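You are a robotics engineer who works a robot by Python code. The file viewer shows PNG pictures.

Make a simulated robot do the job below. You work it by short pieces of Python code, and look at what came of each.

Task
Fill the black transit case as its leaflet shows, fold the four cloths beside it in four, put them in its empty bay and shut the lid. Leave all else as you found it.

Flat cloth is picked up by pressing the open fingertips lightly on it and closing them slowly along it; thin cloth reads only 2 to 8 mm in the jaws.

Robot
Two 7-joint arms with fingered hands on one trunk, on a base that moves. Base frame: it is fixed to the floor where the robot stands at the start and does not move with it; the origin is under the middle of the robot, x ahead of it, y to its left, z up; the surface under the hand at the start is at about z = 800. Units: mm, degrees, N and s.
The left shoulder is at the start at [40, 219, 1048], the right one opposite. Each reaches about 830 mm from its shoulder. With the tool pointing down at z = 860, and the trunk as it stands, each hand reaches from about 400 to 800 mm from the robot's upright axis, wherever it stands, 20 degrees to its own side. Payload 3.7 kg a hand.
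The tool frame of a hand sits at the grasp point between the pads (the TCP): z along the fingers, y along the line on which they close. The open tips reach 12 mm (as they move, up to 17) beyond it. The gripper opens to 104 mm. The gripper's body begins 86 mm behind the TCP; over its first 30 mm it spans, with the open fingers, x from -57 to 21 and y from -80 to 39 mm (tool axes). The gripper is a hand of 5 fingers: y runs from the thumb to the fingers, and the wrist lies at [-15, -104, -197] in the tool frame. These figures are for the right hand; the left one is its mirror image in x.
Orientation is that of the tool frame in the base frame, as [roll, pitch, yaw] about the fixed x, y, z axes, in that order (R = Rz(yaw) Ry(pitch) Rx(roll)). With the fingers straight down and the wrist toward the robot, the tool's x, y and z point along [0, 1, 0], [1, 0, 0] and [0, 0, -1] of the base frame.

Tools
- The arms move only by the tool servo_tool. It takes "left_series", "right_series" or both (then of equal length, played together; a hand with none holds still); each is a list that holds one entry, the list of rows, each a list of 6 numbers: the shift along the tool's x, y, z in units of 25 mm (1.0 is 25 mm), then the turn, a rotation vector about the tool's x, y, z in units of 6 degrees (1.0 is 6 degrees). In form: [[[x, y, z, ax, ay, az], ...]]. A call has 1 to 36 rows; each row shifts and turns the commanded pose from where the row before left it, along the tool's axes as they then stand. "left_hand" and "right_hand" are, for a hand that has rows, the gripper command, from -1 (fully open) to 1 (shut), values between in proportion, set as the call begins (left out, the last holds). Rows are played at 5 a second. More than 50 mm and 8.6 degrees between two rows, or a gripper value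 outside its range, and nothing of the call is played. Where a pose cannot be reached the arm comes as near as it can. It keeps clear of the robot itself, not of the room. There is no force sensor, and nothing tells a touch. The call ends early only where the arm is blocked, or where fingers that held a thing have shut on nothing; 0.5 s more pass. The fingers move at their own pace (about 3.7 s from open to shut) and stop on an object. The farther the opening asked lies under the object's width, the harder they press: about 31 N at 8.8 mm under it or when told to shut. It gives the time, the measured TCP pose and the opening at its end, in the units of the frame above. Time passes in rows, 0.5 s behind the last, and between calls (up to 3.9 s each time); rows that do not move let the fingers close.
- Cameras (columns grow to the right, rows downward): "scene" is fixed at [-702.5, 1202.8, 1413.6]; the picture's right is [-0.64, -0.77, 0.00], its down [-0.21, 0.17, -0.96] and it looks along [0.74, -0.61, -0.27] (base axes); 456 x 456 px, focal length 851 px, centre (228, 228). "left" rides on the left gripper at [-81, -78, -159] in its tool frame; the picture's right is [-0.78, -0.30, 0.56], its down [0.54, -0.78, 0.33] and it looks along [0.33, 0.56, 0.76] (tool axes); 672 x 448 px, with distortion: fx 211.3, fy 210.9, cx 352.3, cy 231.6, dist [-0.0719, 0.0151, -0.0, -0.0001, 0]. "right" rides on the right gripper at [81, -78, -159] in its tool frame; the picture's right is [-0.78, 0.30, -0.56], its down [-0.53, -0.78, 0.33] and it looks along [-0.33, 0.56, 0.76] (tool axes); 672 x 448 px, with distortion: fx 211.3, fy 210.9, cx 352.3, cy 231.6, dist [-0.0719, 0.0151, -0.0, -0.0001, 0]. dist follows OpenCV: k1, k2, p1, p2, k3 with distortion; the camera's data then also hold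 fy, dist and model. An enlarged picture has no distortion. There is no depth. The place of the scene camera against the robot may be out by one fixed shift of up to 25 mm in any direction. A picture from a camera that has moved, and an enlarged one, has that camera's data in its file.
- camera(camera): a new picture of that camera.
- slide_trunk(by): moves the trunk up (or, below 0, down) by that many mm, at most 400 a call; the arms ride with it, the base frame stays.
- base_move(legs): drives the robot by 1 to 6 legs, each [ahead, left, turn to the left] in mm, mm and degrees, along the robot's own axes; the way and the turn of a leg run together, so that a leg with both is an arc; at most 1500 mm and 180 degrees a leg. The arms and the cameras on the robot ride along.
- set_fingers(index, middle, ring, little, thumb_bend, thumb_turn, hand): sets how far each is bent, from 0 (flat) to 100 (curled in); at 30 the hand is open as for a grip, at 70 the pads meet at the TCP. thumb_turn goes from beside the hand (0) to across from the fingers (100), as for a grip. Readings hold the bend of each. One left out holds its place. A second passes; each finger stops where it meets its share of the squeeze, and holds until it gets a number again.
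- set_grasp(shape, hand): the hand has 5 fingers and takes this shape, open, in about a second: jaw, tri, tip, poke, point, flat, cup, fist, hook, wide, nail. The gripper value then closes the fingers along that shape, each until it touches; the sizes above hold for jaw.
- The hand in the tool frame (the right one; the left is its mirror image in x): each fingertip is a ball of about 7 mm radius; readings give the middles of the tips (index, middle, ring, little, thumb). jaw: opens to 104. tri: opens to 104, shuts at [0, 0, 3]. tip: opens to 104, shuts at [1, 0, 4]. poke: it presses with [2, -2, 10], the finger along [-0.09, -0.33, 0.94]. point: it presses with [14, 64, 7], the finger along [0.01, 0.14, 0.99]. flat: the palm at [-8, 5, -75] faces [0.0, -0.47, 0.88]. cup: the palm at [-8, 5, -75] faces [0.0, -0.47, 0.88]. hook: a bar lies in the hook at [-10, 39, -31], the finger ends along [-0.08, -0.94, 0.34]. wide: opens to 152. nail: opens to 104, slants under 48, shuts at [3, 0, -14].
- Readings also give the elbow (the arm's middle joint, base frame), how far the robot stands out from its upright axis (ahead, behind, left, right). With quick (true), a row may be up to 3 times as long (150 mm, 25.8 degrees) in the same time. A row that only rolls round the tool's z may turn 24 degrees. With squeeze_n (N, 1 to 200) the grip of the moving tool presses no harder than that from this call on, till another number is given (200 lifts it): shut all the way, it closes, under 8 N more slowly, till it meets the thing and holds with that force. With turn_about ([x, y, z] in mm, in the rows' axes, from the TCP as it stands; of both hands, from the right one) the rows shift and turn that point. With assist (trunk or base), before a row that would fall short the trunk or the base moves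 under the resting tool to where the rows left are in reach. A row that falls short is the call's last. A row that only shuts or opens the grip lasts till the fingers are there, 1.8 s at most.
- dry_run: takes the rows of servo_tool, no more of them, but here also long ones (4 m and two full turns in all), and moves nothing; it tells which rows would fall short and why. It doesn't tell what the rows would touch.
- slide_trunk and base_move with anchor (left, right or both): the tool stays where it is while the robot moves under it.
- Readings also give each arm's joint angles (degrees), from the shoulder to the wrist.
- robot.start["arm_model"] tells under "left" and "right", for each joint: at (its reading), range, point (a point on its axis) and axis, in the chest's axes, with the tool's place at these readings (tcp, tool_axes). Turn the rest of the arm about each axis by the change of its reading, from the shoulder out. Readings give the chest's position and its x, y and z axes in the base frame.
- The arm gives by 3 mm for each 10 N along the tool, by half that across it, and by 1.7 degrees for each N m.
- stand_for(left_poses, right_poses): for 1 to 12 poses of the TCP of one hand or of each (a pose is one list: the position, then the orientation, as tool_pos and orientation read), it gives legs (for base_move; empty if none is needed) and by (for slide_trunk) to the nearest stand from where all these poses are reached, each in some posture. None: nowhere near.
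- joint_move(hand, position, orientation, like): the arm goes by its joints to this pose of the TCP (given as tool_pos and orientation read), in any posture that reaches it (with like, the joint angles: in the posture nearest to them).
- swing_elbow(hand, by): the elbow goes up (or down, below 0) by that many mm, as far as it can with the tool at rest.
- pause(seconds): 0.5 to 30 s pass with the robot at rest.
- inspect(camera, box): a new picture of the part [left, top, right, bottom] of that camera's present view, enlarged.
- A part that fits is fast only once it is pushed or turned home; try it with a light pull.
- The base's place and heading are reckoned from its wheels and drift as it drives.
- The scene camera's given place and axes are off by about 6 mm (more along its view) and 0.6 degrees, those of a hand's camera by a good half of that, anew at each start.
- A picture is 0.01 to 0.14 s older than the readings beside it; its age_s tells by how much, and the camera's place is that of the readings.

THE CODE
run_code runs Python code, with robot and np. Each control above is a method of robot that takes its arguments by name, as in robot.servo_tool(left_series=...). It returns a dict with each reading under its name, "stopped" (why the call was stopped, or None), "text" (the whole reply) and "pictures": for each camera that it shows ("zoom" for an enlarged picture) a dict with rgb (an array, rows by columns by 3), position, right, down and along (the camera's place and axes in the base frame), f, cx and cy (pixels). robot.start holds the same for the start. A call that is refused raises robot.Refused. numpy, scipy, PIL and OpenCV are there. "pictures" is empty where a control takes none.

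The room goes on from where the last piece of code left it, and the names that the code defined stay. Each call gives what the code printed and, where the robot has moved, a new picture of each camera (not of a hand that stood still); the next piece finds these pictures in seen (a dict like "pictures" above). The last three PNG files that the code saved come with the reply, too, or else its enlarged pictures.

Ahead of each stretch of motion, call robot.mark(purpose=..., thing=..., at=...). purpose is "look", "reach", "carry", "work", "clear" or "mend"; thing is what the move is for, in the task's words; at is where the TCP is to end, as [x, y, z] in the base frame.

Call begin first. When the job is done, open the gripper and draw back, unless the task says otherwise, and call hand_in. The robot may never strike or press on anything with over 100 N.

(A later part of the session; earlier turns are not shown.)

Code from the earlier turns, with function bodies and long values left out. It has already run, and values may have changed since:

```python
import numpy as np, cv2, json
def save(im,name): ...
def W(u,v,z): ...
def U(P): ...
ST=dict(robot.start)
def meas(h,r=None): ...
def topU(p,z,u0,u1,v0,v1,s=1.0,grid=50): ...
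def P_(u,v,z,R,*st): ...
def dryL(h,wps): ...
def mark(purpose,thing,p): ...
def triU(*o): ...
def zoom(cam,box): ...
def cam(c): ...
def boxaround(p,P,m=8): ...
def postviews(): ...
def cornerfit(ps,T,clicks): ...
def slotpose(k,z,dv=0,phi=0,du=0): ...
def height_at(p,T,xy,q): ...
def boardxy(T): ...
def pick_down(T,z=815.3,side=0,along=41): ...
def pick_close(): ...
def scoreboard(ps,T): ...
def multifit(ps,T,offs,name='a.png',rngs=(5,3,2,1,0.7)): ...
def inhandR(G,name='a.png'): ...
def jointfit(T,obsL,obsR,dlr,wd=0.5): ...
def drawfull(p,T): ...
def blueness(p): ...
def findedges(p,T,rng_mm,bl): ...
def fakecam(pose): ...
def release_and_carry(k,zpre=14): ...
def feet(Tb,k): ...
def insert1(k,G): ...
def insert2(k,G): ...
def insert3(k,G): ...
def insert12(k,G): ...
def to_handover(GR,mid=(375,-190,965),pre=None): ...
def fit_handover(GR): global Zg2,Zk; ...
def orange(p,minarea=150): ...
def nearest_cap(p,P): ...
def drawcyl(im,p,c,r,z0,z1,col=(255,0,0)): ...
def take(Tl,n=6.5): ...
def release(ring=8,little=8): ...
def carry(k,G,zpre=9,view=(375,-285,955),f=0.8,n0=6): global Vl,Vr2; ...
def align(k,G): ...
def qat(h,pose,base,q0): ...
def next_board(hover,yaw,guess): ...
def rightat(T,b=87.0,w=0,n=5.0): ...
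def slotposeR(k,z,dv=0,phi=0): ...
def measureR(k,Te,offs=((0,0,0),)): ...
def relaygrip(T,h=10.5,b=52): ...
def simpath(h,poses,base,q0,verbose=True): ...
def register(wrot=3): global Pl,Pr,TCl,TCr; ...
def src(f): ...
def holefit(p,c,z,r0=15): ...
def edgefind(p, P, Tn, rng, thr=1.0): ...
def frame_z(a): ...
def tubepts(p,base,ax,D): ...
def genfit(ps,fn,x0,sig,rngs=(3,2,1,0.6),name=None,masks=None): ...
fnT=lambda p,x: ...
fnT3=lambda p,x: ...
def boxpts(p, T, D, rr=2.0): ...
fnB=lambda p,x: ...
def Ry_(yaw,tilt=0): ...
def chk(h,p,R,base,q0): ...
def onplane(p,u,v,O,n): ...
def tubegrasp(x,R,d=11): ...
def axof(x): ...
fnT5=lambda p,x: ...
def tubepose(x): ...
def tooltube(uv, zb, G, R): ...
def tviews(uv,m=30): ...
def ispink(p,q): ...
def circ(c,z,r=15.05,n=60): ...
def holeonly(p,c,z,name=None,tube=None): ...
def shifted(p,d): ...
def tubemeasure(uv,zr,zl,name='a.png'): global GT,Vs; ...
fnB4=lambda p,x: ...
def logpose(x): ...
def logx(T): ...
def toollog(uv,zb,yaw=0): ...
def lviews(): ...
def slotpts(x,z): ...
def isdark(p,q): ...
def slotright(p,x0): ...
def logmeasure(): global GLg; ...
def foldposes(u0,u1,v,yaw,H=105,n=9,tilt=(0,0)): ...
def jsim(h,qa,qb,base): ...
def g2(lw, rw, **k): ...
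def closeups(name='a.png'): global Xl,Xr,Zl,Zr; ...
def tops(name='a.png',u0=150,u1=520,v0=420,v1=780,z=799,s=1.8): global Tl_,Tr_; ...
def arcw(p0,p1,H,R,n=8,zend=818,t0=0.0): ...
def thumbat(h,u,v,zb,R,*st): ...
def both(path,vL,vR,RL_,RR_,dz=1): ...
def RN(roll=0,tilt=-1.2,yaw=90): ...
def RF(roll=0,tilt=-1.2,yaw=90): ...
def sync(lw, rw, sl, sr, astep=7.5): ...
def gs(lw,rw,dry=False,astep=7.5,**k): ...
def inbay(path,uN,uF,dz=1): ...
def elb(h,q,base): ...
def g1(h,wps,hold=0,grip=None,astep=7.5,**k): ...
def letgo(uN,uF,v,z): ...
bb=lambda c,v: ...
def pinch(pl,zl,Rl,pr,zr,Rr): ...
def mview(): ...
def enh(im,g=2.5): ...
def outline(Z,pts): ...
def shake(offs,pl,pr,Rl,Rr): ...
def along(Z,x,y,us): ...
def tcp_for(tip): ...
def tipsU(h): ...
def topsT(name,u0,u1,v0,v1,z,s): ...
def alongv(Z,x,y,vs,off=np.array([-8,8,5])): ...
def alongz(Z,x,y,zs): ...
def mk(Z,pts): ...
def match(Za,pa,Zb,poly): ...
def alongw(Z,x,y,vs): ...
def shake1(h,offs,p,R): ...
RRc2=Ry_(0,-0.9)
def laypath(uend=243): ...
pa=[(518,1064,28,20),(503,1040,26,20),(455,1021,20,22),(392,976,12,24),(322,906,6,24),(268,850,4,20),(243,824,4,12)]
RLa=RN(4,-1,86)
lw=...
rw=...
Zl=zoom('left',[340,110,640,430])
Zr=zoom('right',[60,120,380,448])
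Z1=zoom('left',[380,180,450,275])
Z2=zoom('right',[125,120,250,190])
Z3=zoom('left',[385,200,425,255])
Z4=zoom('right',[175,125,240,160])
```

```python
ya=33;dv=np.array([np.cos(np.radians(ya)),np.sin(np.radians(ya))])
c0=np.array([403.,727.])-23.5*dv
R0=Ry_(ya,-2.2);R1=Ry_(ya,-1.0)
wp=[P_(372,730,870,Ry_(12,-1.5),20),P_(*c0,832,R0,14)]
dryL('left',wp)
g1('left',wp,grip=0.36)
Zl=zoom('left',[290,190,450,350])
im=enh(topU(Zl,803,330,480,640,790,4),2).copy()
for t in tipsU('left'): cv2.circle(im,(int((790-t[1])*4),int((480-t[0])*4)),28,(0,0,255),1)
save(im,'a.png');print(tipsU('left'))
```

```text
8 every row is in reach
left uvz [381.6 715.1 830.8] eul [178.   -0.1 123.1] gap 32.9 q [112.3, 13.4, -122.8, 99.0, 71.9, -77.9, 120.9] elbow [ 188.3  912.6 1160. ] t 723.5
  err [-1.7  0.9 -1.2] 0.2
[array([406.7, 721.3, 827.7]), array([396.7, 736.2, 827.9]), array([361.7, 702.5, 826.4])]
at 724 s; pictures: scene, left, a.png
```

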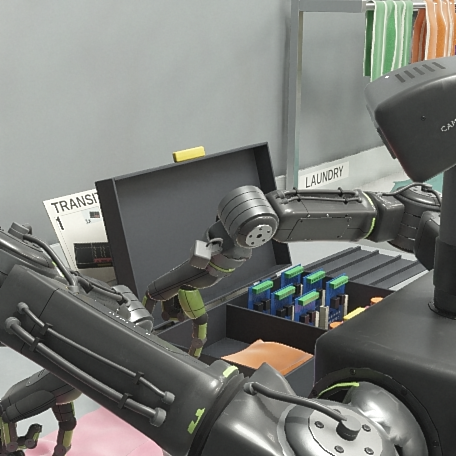

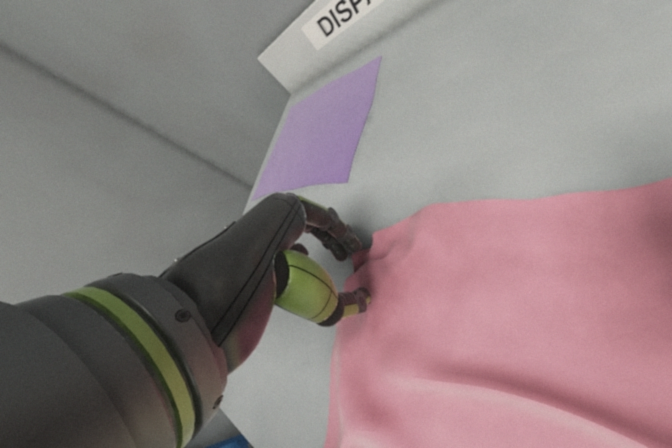

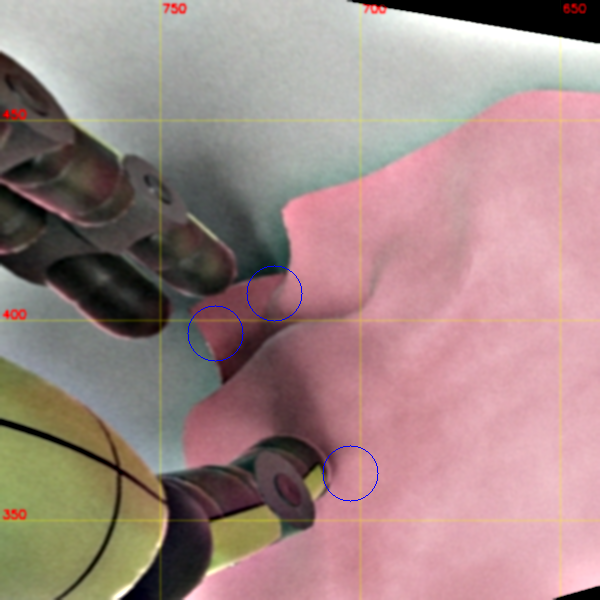

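```python
c1=c0+[1,-3]
g1('left',[P_(*c1,816,R0,10),P_(*c1,808.5,R0,4)],hold=1)
print(tipsU('left'))
g1('left',[P_(*(c1+21*dv),807.8,R1,2.8)],grip=-0.44,hold=1)
print(tipsU('left'))
Zl=zoom('left',[290,170,470,350])
save(enh(topU(Zl,802,330,500,630,800,3.6),2),'a.png')
Z2=zoom('right',[110,90,270,200]);save(enh(Z2['rgb'],2.5),'b.png')
```

```text
left uvz [382.9 712.1 810. ] eul [178.   -0.1 123.1] gap 33.2 q [109.6, 12.4, -123.5, 97.8, 69.7, -77.2, 122.3] elbow [ 194.2  907.  1146. ] t 724.6
  err [-1.4  0.9  1.5] 0.2
[array([407.9, 718.3, 806.9]), array([397.9, 733.3, 807.1]), array([362.9, 699.5, 805.6])]
left uvz [400.5 722.3 809.2] eul [179.2   0.4 123. ] gap 74.8 q [108.7, 14.2, -123.3, 94.4, 69.9, -74.8, 118.0] elbow [ 193.5  916.5 1140.2] t 726.9
  err [-1.4 -0.4  1.4] 0.4
[array([441.8, 739.8, 805.6]), array([433.7, 754.4, 806.6]), array([363. , 698.4, 805.6])]
at 727 s; pictures: scene, left, a.png, b.png
```

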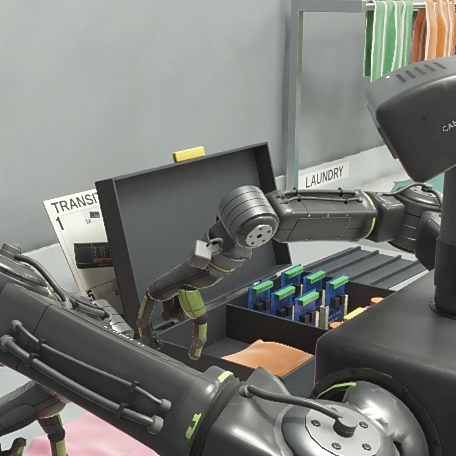

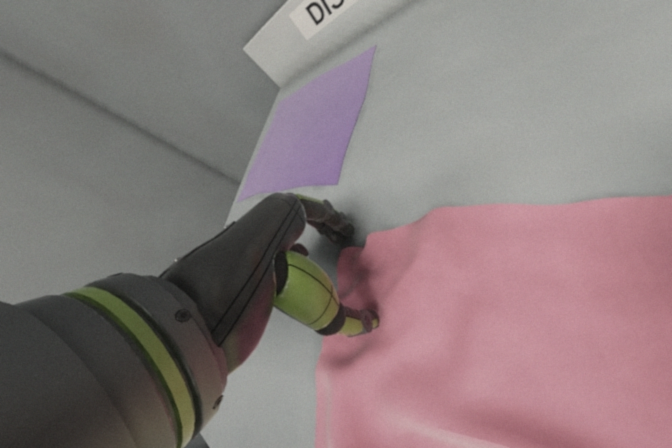

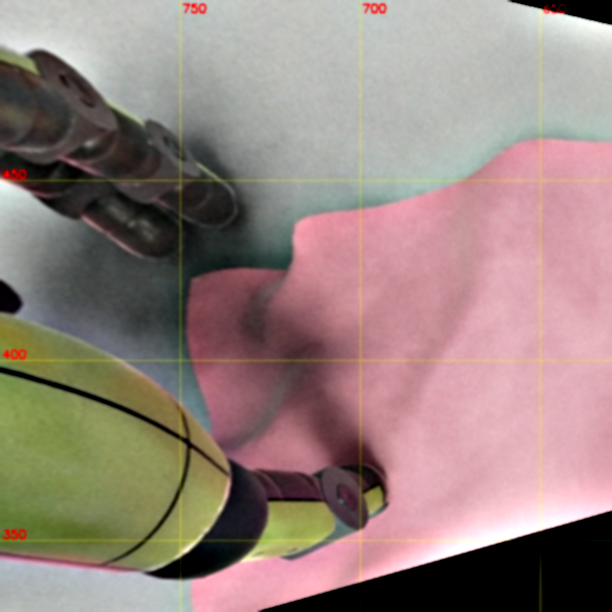

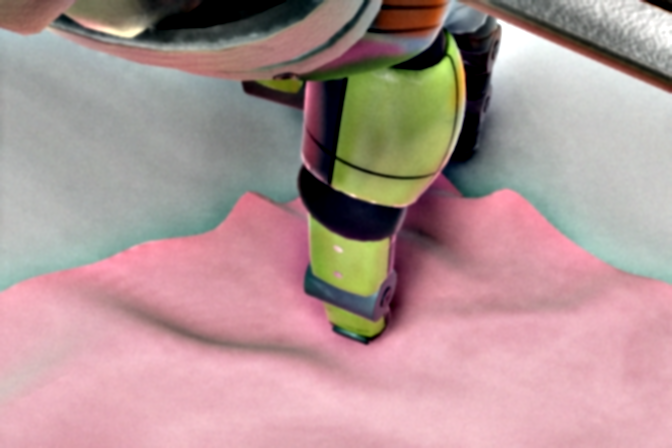

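```python
RL1=Ry_(-10,-0.9);RR1=Ry_(14,-0.6)
pl=(322.,724.);pr=(341.,517.)
lw=[P_(400,723,830,R1,12),P_(360,727,852,Ry_(12,-1),16),P_(*pl,828,RL1,14)]
rw=[P_(344,498,905,Ry_(12,-0.2),12),P_(342,508,865,RR1,16),P_(*pr,829,RR1,14)]
gs(lw,rw,dry=True)
mark('reach','pink cloth',(*pl,810))
gs(lw,rw,lg=0.08,rg=0.08)
topsT('a.png',170,500,460,790,801,2)
```

```text
9 every row is in reach
left uvz [320.1 725.5 827.2] eul [179.2   0.2  79.7] gap 46.5 q [115.2, 32.8, -124.8, 121.2, 54.9, -55.8, 92.9] elbow [ 149.6 1012.7 1158.1] t 729.3
  err [-1.9  1.5 -0.8] 0.4
right uvz [339.8 518.  829.6] eul [179.6  -0.1 103.6] gap 48.6 q [86.9, 45.5, -90.9, 118.1, 52.9, -70.3, 65.8] elbow [ 133.4  204.8 1038. ] t 729.3
  err [-1.2  1.   0.6] 0.5
at 729 s; pictures: scene, right, left, a.png
```

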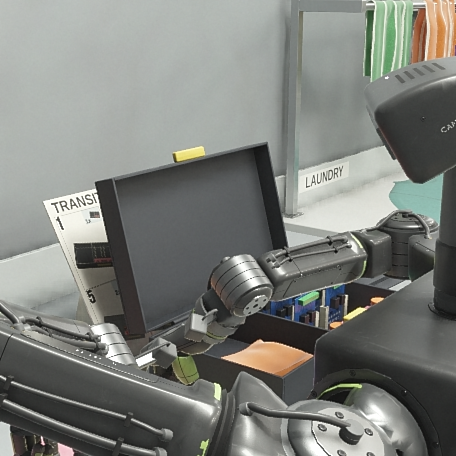

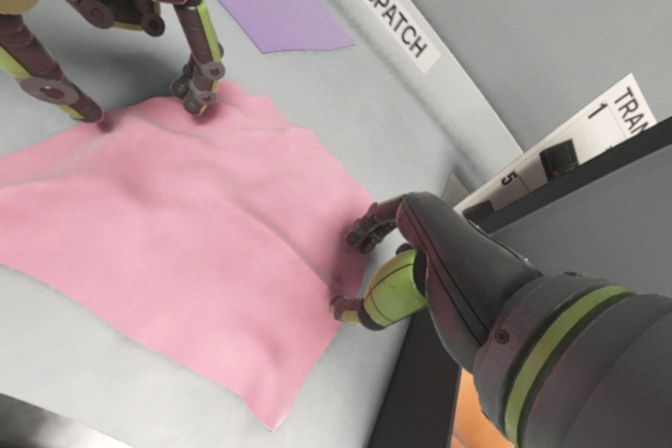

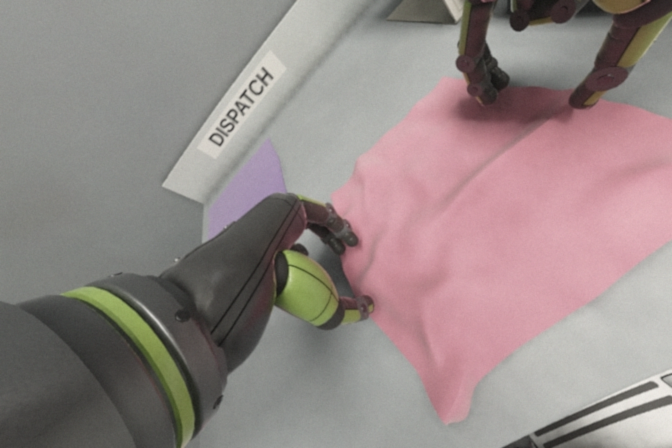

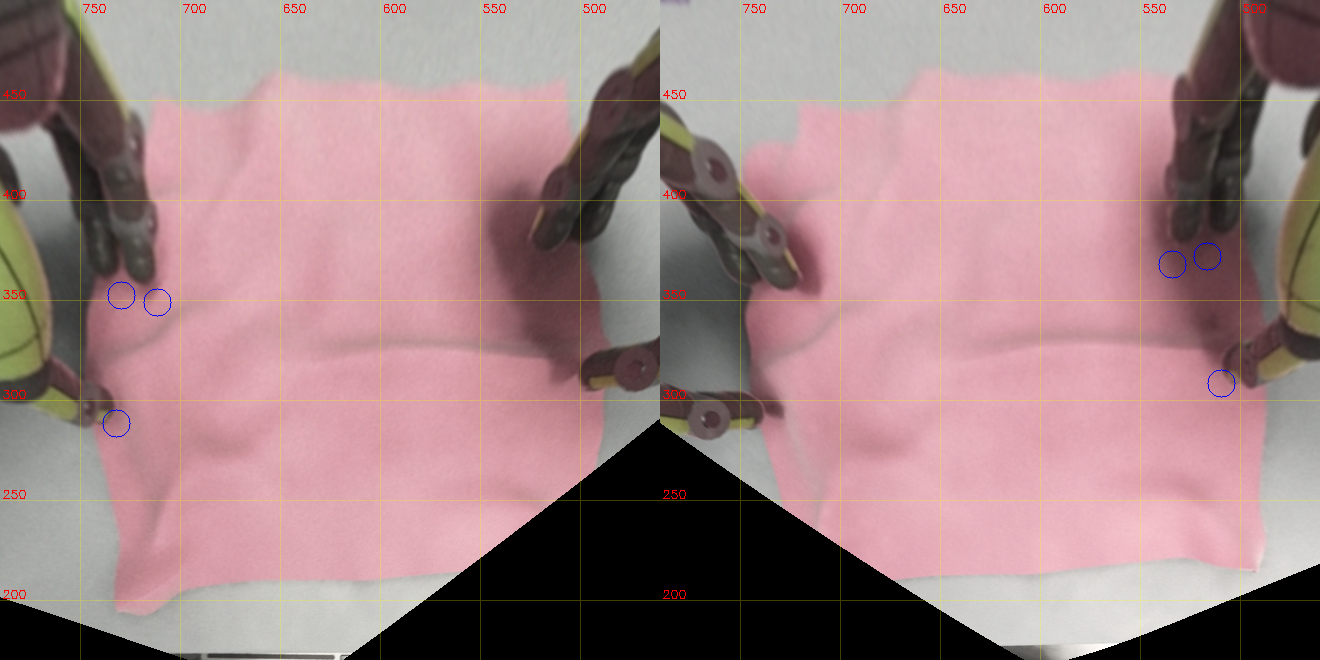

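```python
pl=(323.5,719.5);pr=(340.5,512.5)
gs([P_(*pl,814,RL1,10),P_(*pl,807.3,RL1,4)],[P_(*pr,815,RR1,10),P_(*pr,808.2,RR1,4)],hold=1)
el=U(meas('left')[0])[2];er=U(meas('right')[0])[2]
mark('work','pink cloth',(*pl,810))
pinch(pl,el-2.3,RL1,pr,er-3.2,RR1)
closeups()
```

```text
left uvz [321.7 720.3 810.5] eul [179.1   0.2  79.8] gap 46.8 q [113.0, 31.0, -125.9, 119.9, 51.9, -55.2, 95.5] elbow [ 157.8 1004.9 1149.1] t 730.4
  err [-1.8  0.8  3.2] 0.3
right uvz [338.9 512.8 811.3] eul [179.4  -0.1 103.6] gap 48.6 q [84.5, 46.2, -91.8, 117.9, 50.0, -68.5, 66.1] elbow [ 129.7  201.3 1028.2] t 730.4
  err [-1.6  0.3  3.1] 0.4
left uvz [322.2 720.3 810.4] eul [179.    0.2  79.8] gap 0.0 q [113.0, 31.0, -125.9, 119.9, 51.8, -55.3, 95.5] elbow [ 157.8 1004.9 1149.1] t 735.2
  err [-1.3  0.8  1. ] 0.3
right uvz [339.3 513.3 812.4] eul [179.5  -0.2 103.7] gap 0.0 q [84.6, 46.3, -91.7, 117.8, 50.3, -68.5, 65.8] elbow [ 129.7  201.3 1028.2] t 735.2
  err [-1.2  0.8  3.1] 0.4
0.0 [[-8.2, 1.0, 3.6], [8.8, 0.2, 3.9], [24.6, -3.5, -64.5], [37.3, -5.2, -70.6], [0.0, -8.9, 3.0]] 0.0 [[8.1, -1.6, 3.3], [-8.8, -2.0, 3.3], [-24.2, -4.3, -66.1], [-37.6, -5.7, -69.4], [1.4, -16.6, 3.3]]
at 735 s; pictures: scene, right, left, a.png
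```

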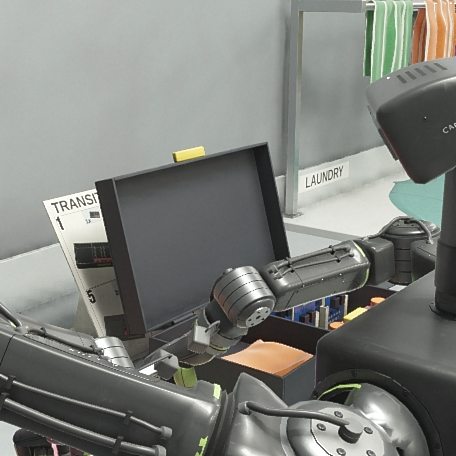

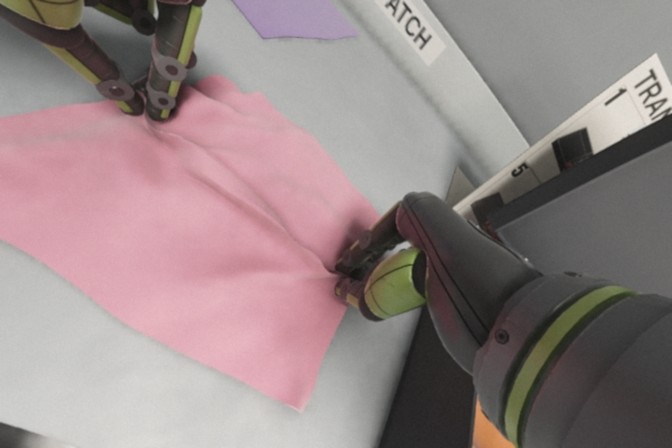

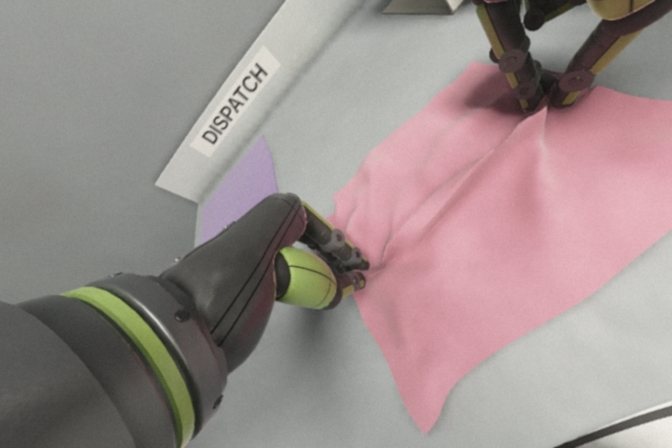

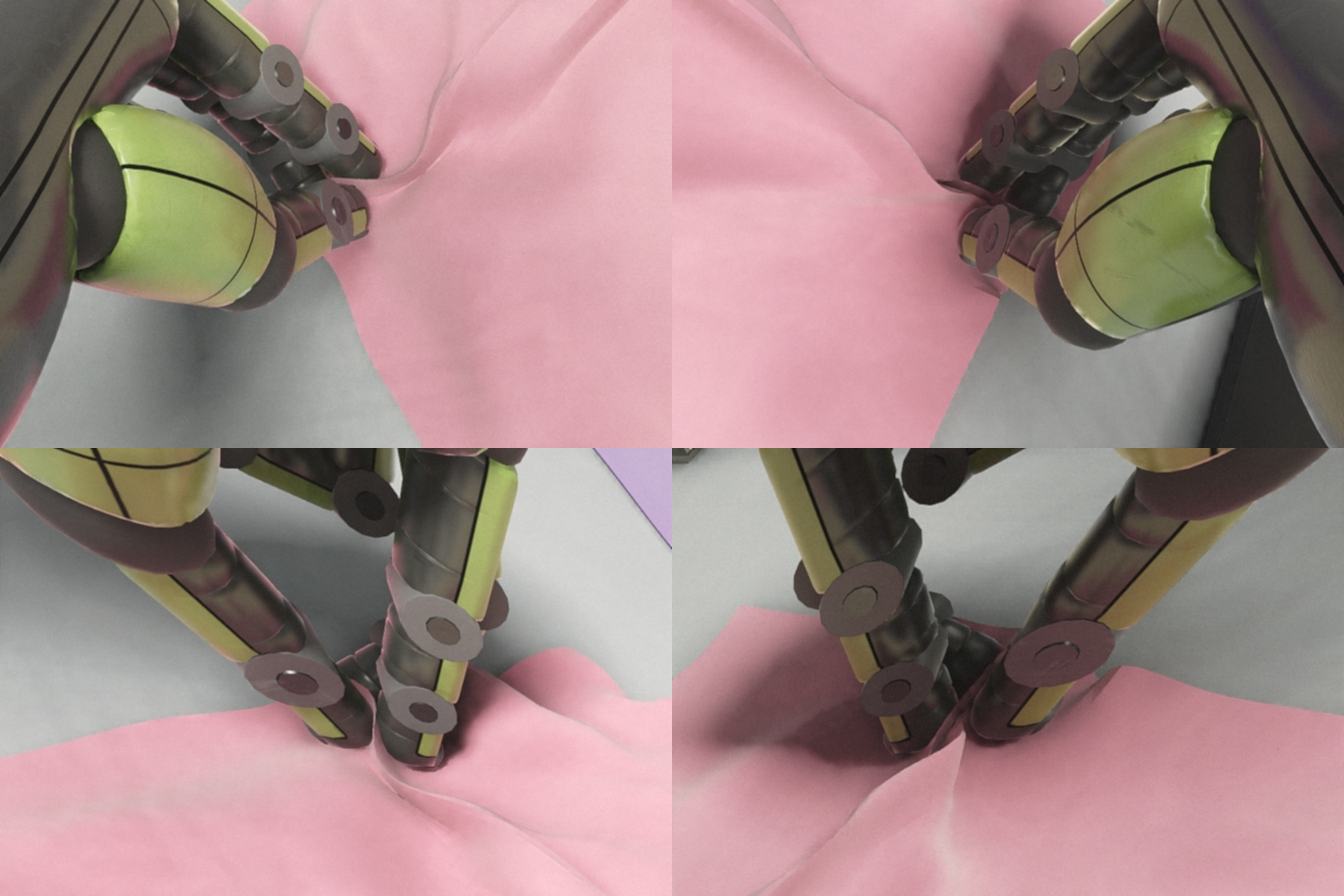

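```python
g2([P_(*pl,810.3,RL1)]*4,[P_(*pr,811.4,RR1)]*4,lg=1,rg=1)
print(ST['left_fingertips'],ST['right_fingertips'])
gs([P_(*pl,852,RL1,9)],[P_(*pr,853,RR1,9)])
print(ST['left_fingertips'],ST['right_fingertips'])
closeups()
```

```text
left uvz [322.  720.2 810.5] eul [179.    0.2  79.8] gap 0.0 q [113.0, 31.0, -125.9, 120.1, 51.8, -55.5, 95.6] elbow [ 157.8 1004.9 1149.1] t 736.1
  err [-1.5  0.7  0.2] 0.3
right uvz [338.8 513.2 812.9] eul [179.6  -0.1 103.6] gap 0.0 q [84.7, 46.3, -91.7, 118.1, 50.4, -68.8, 66.0] elbow [ 129.7  201.3 1028.2] t 736.1
  err [-1.7  0.7  1.5] 0.5
[[-8.2, 1.0, 3.6], [8.8, 0.2, 3.9], [24.6, -3.5, -64.5], [37.3, -5.2, -70.6], [0.0, -8.9, 3.0]] [[8.1, -1.6, 3.3], [-8.8, -2.0, 3.3], [-24.2, -4.3, -66.1], [-37.6, -5.7, -69.4], [1.4, -16.6, 3.3]]
left uvz [321.6 720.7 851.1] eul [179.    0.2  79.9] gap 0.0 q [118.8, 32.1, -124.1, 120.9, 59.8, -55.9, 91.1] elbow [ 143.5 1009.4 1175. ] t 737.6
  err [-1.9  1.2 -0.9] 0.2
right uvz [339.1 513.2 854.3] eul [179.6  -0.1 103.6] gap 0.0 q [88.8, 46.4, -88.4, 118.6, 56.6, -72.3, 63.7] elbow [ 130.3  200.5 1046.8] t 737.6
  err [-1.4  0.7  1.3] 0.5
[[-8.2, 1.0, 3.6], [8.8, 0.2, 3.9], [24.6, -3.5, -64.5], [37.3, -5.2, -70.6], [0.0, -8.9, 3.0]] [[8.1, -1.6, 3.3], [-8.8, -2.0, 3.3], [-24.2, -4.3, -66.1], [-37.6, -5.7, -69.4], [1.4, -16.6, 3.3]]
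at 738 s; pictures: scene, right, left, a.png
```

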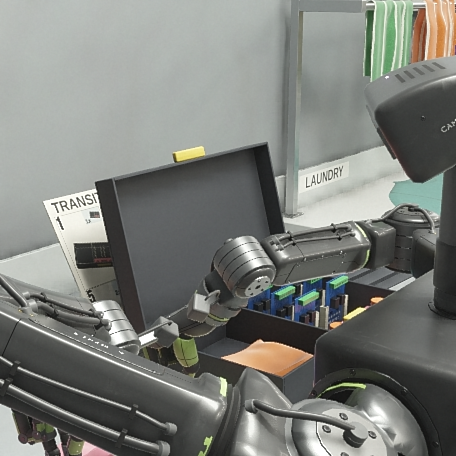

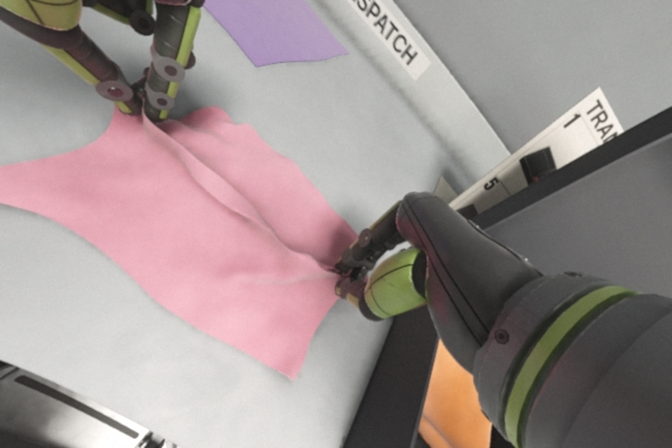

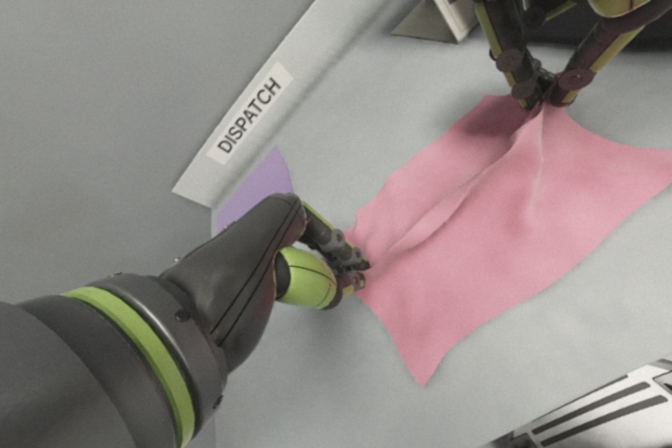

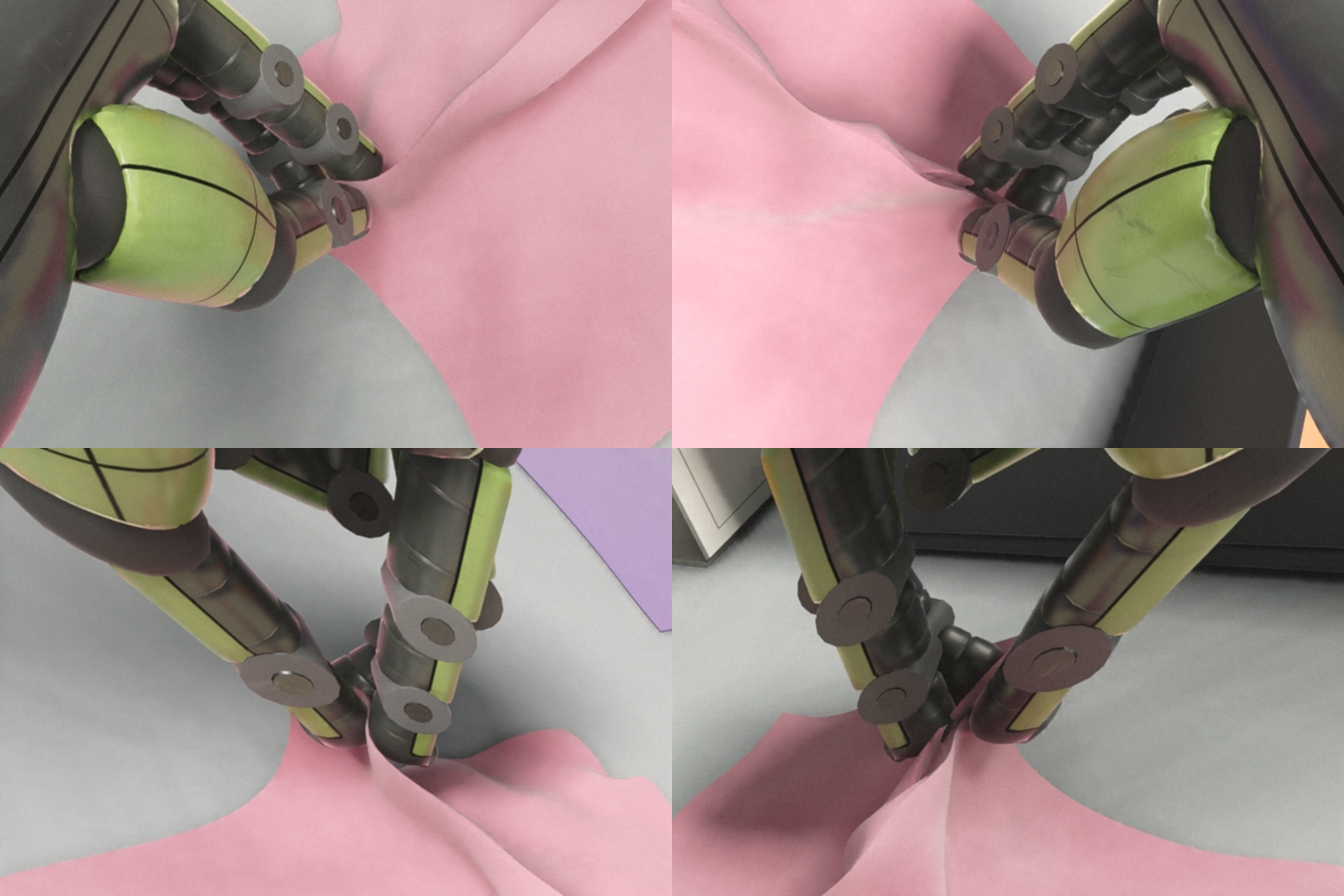

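```python
lw=[P_(332,721,900,RL1,20),P_(372,721.5,946,RL1,24),P_(455,722,950,RL1,26)]
rw=[P_(345,512,901,RR1,20),P_(378,511,947,RR1,24),P_(457,510.5,950,RR1,26)]
gs(lw,rw,hold=3)
Zl=zoom('left',[330,60,630,400]);Zr=zoom('right',[60,40,400,380]);save(enh(np.hstack([Zl['rgb'],Zr['rgb']]),1.6),'a.png')
Zs=zoom('scene',[0,300,156,456]);save(enh(Zs['rgb'],1.6),'b.png')
print(ST['left_fingertips'],ST['right_fingertips'])
```

```text
left uvz [452.7 723.4 949.2] eul [178.9  -0.1  80. ] gap 0.0 q [119.9, 25.4, -117.1, 86.8, 86.8, -53.7, 55.1] elbow [ 154.7  975.6 1189. ] t 740.4
  err [-2.3  1.4 -0.8] 0.2
right uvz [455.9 510.9 950.6] eul [179.5  -0.1 103.5] gap 0.0 q [97.5, 34.5, -83.1, 86.8, 71.4, -72.4, 41.2] elbow [ 167.1  253.1 1088.9] t 740.4
  err [-1.1  0.4  0.6] 0.5
[[-8.2, 1.0, 3.6], [8.8, 0.2, 3.9], [24.6, -3.5, -64.5], [37.3, -5.2, -70.6], [0.0, -8.9, 3.0]] [[8.1, -1.6, 3.3], [-8.8, -2.0, 3.3], [-24.2, -4.3, -66.1], [-37.6, -5.7, -69.4], [1.4, -16.6, 3.3]]
at 741 s; pictures: scene, right, left, a.png, b.png
```

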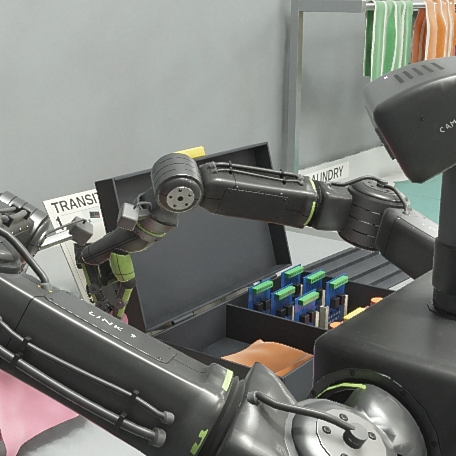

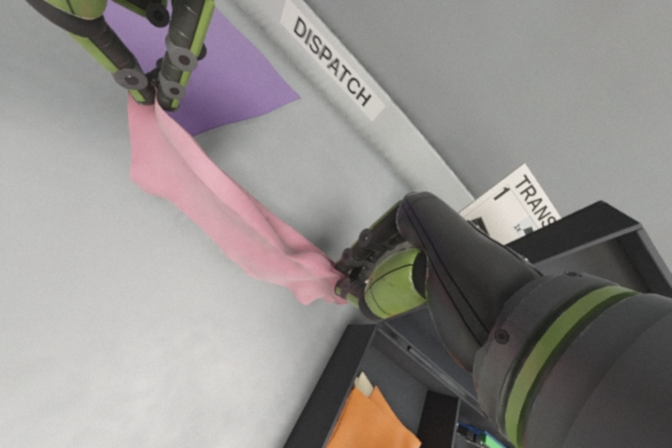

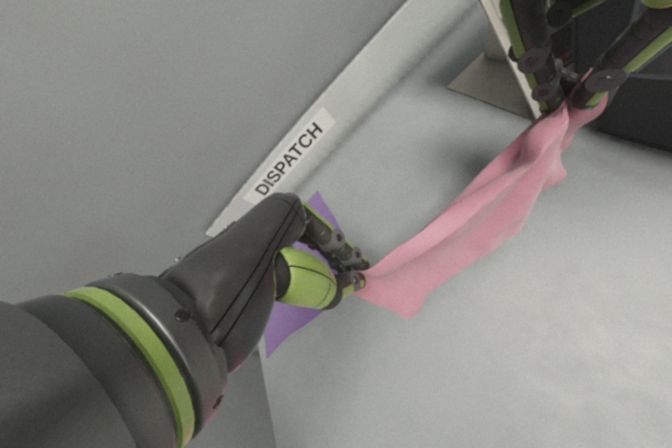

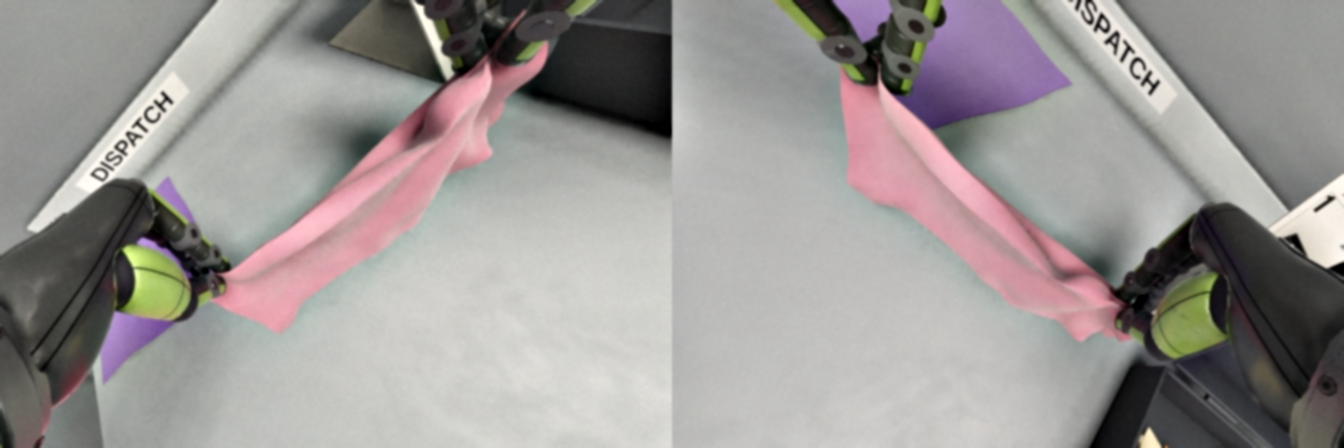

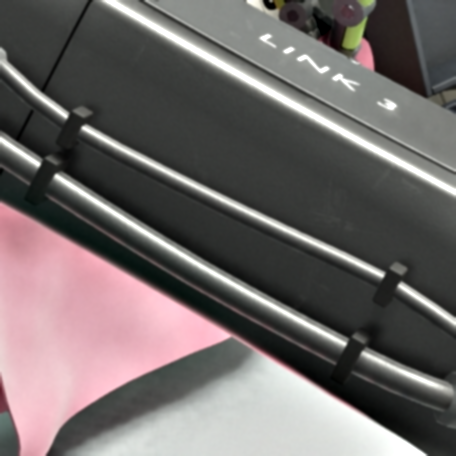

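```python
print(triU((Zl,283,333),(Zr,178,183)),triU((Zl,492,156),(Zr,410,342)),triU((Zl,417,226),(Zr,337,303)))
gs([P_(468,725,946,RL1,8)],[P_(469,506.5,946,RR1,8)],hold=2)
Zl=zoom('left',[330,60,630,400]);Zr=zoom('right',[60,40,400,380]);save(enh(np.hstack([Zl['rgb'],Zr['rgb']]),1.6),'a.png')
```

```text
(array([416.2, 734.8, 831.9]), [1.2, 1.2]) (array([441.5, 487.9, 817.8]), [6.2, 6.2]) (array([426.3, 574.3, 822.2]), [2.1, 2.1])
left uvz [465.9 726.6 945.2] eul [178.9   0.   80.1] gap 0.0 q [118.2, 24.7, -116.7, 83.5, 87.3, -53.3, 52.6] elbow [ 159.8  971.1 1182.9] t 742.4
  err [-2.1  1.6 -0.8] 0.2
right uvz [467.9 506.8 945.7] eul [179.5  -0.1 103.6] gap 0.0 q [96.7, 33.8, -83.0, 83.8, 71.4, -71.2, 39.0] elbow [ 169.   256.7 1085.1] t 742.4
  err [-1.1  0.3 -0.3] 0.4
at 743 s; pictures: scene, right, left, a.png
```

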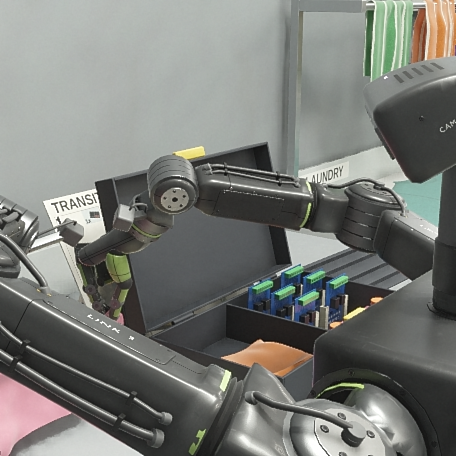

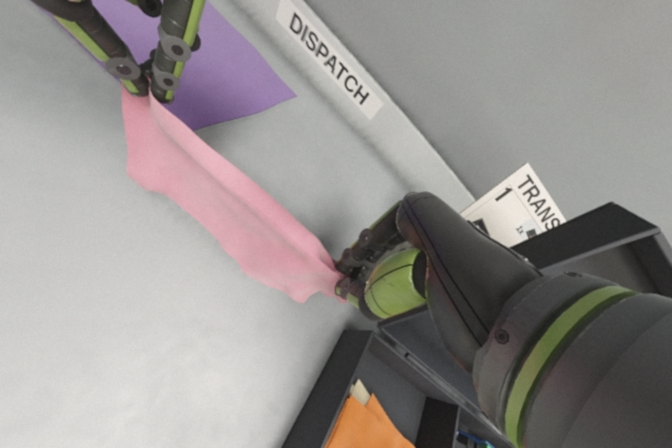

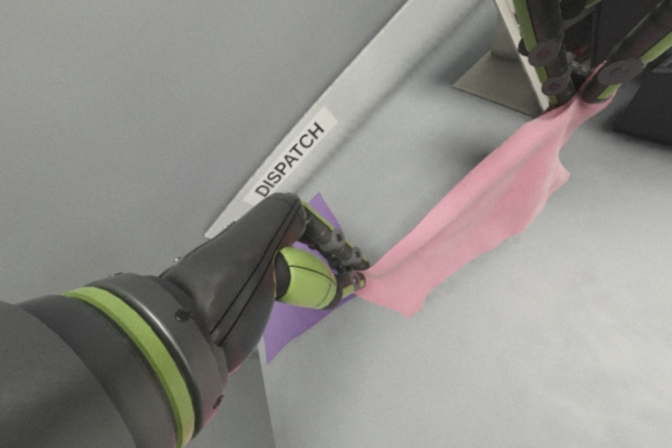

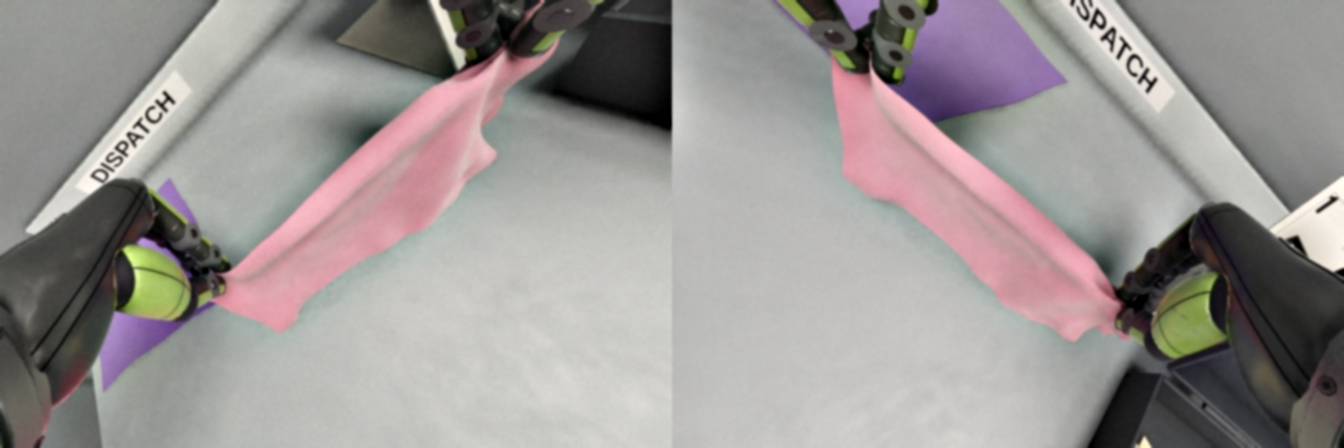

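```python
path=[(474,930,12),(458,920,14),(385,908,18),(340,888,20),(300,856,18),(272,823,14)]
lw,rw=both(path,724.5,507,RL1,RR1,dz=1)
gs(lw,rw,dry=True)
gs(lw,rw)
tops('a.png',u0=220,u1=470,v0=450,v1=800,z=802,s=1.9)
Zl=zoom('left',[330,40,640,330]);Zr=zoom('right',[60,20,420,330]);save(enh(np.hstack([Zl['rgb'],Zr['rgb']]),2.5),'b.png')
```

```text
19 every row is in reach
left uvz [269.8 726.2 822.5] eul [179.2   0.3  79.8] gap 0.0 q [116.2, 33.6, -125.9, 131.4, 50.3, -60.9, 101.8] elbow [ 145.4 1017.  1161. ] t 747.5
  err [-2.2  1.7 -0.5] 0.4
right uvz [270.5 507.2 824.2] eul [179.9   0.  104.1] gap 0.0 q [84.9, 51.6, -90.9, 133.0, 49.0, -75.5, 72.7] elbow [ 109.1  181.1 1032. ] t 747.5
  err [-1.5  0.2  0.2] 0.5
at 747 s; pictures: scene, right, left, a.png, b.png
```

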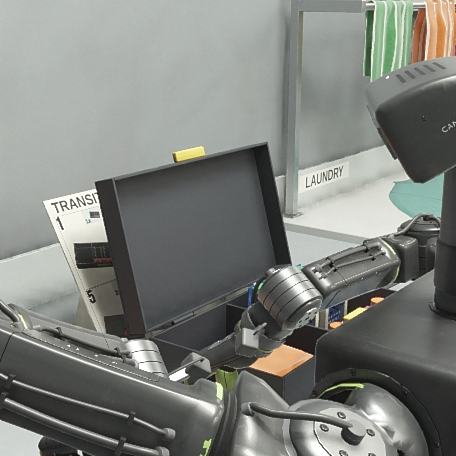

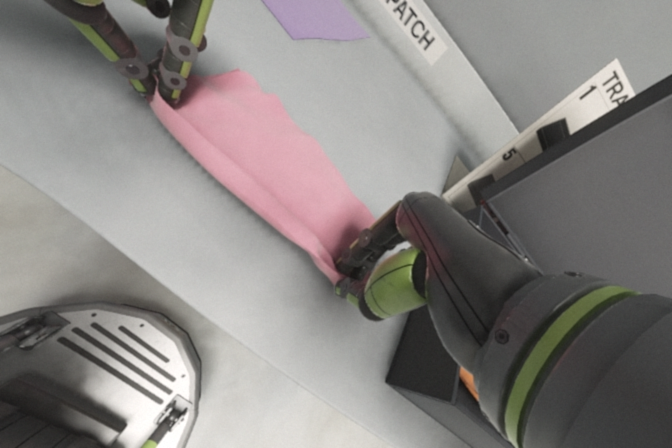

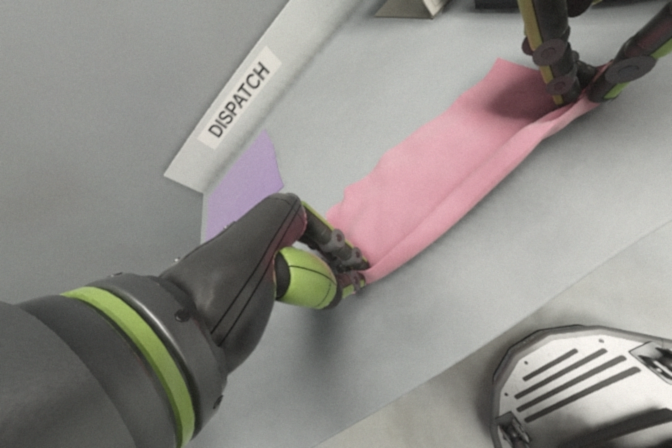

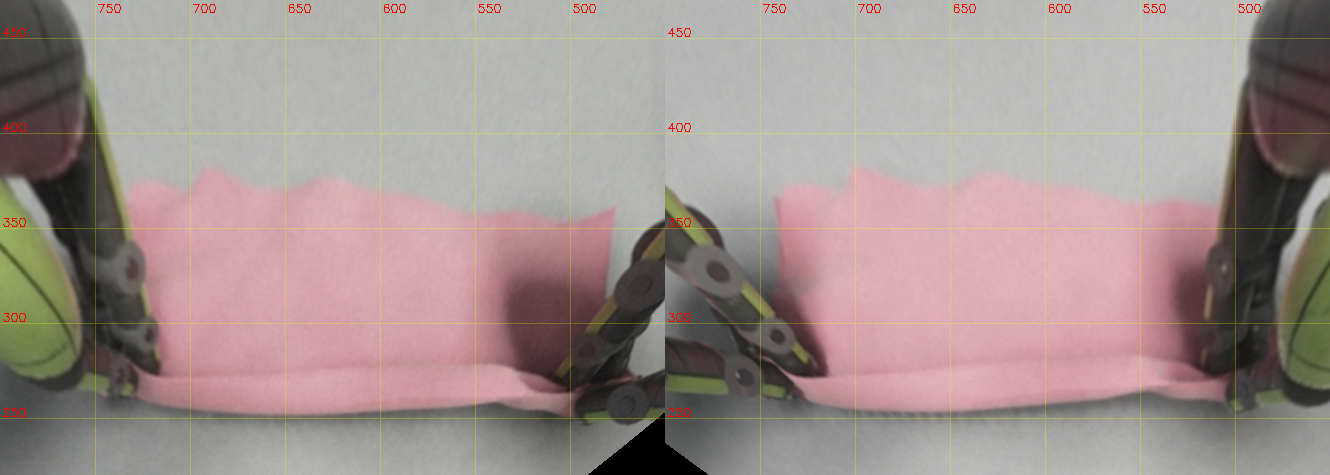

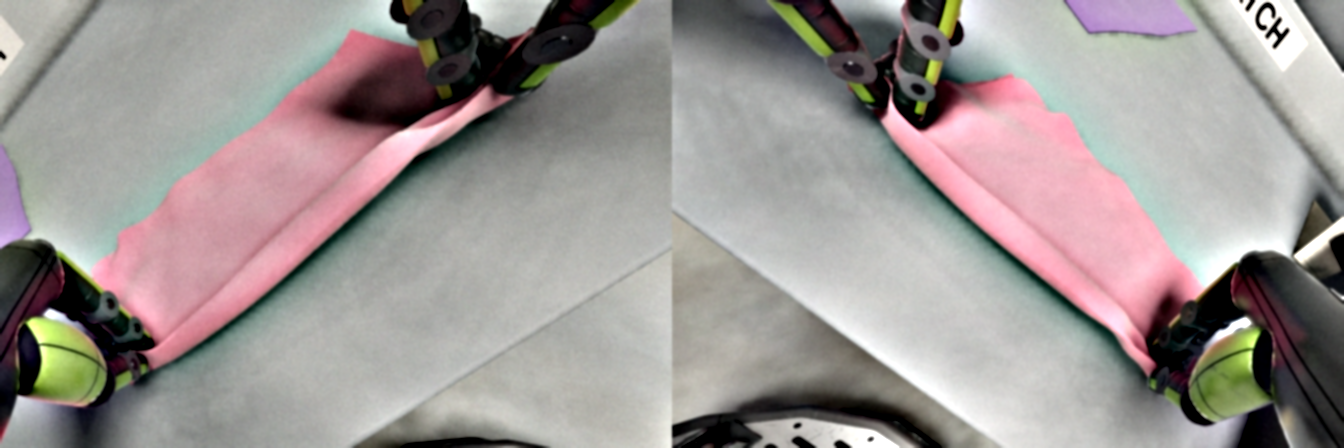

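```python
mark('clear','pink cloth',(300,790,880))
lw=[P_(270,724.5,818,RL1)]+[P_(264,724.5,817,RL1)]*3+[P_(262,724.5,822,RL1),P_(262,726,850,RL1,12),P_(285,775,875,RN(0,-0.8,45),18)]
rw=[P_(270,507,819,RR1)]+[P_(264,507,818,RR1)]*3+[P_(262,507,823,RR1),P_(262,507,851,RR1,12),P_(315,500,895,Ry_(48,-0.3),18)]
gs(lw,rw,dry=True)
gs(lw,rw,lg=0.04,rg=0.04)
tops('a.png',u0=200,u1=450,v0=450,v1=800,z=802,s=1.9)
a=cam('left');b=cam('right')
Zl=zoom('left',boxaround(a,[W(u,v,800) for u in (235,390) for v in (660,760)],0));Zr=zoom('right',boxaround(b,[W(u,v,800) for u in (235,390) for v in (470,560)],0));save(enh(np.hstack([Zl['rgb'],Zr['rgb']]),2.5),'b.png')
```

```text
13 every row is in reach
left uvz [283.3 776.1 874. ] eul [178.9   0.2  45. ] gap 50.5 q [120.6, 55.4, -122.4, 124.1, 84.1, -39.8, 26.7] elbow [  66.7 1106.6 1140. ] t 751.2
  err [-1.7  1.1 -1. ] 0.4
right uvz [314.3 500.7 895.6] eul [179.7   0.  137.8] gap 50.5 q [92.6, 55.2, -84.8, 115.7, 85.2, -59.6, 15.2] elbow [  94.4  167.3 1061.1] t 751.2
  err [-0.7  0.7  0.6] 0.2
at 751 s; pictures: scene, right, left, a.png, b.png
```

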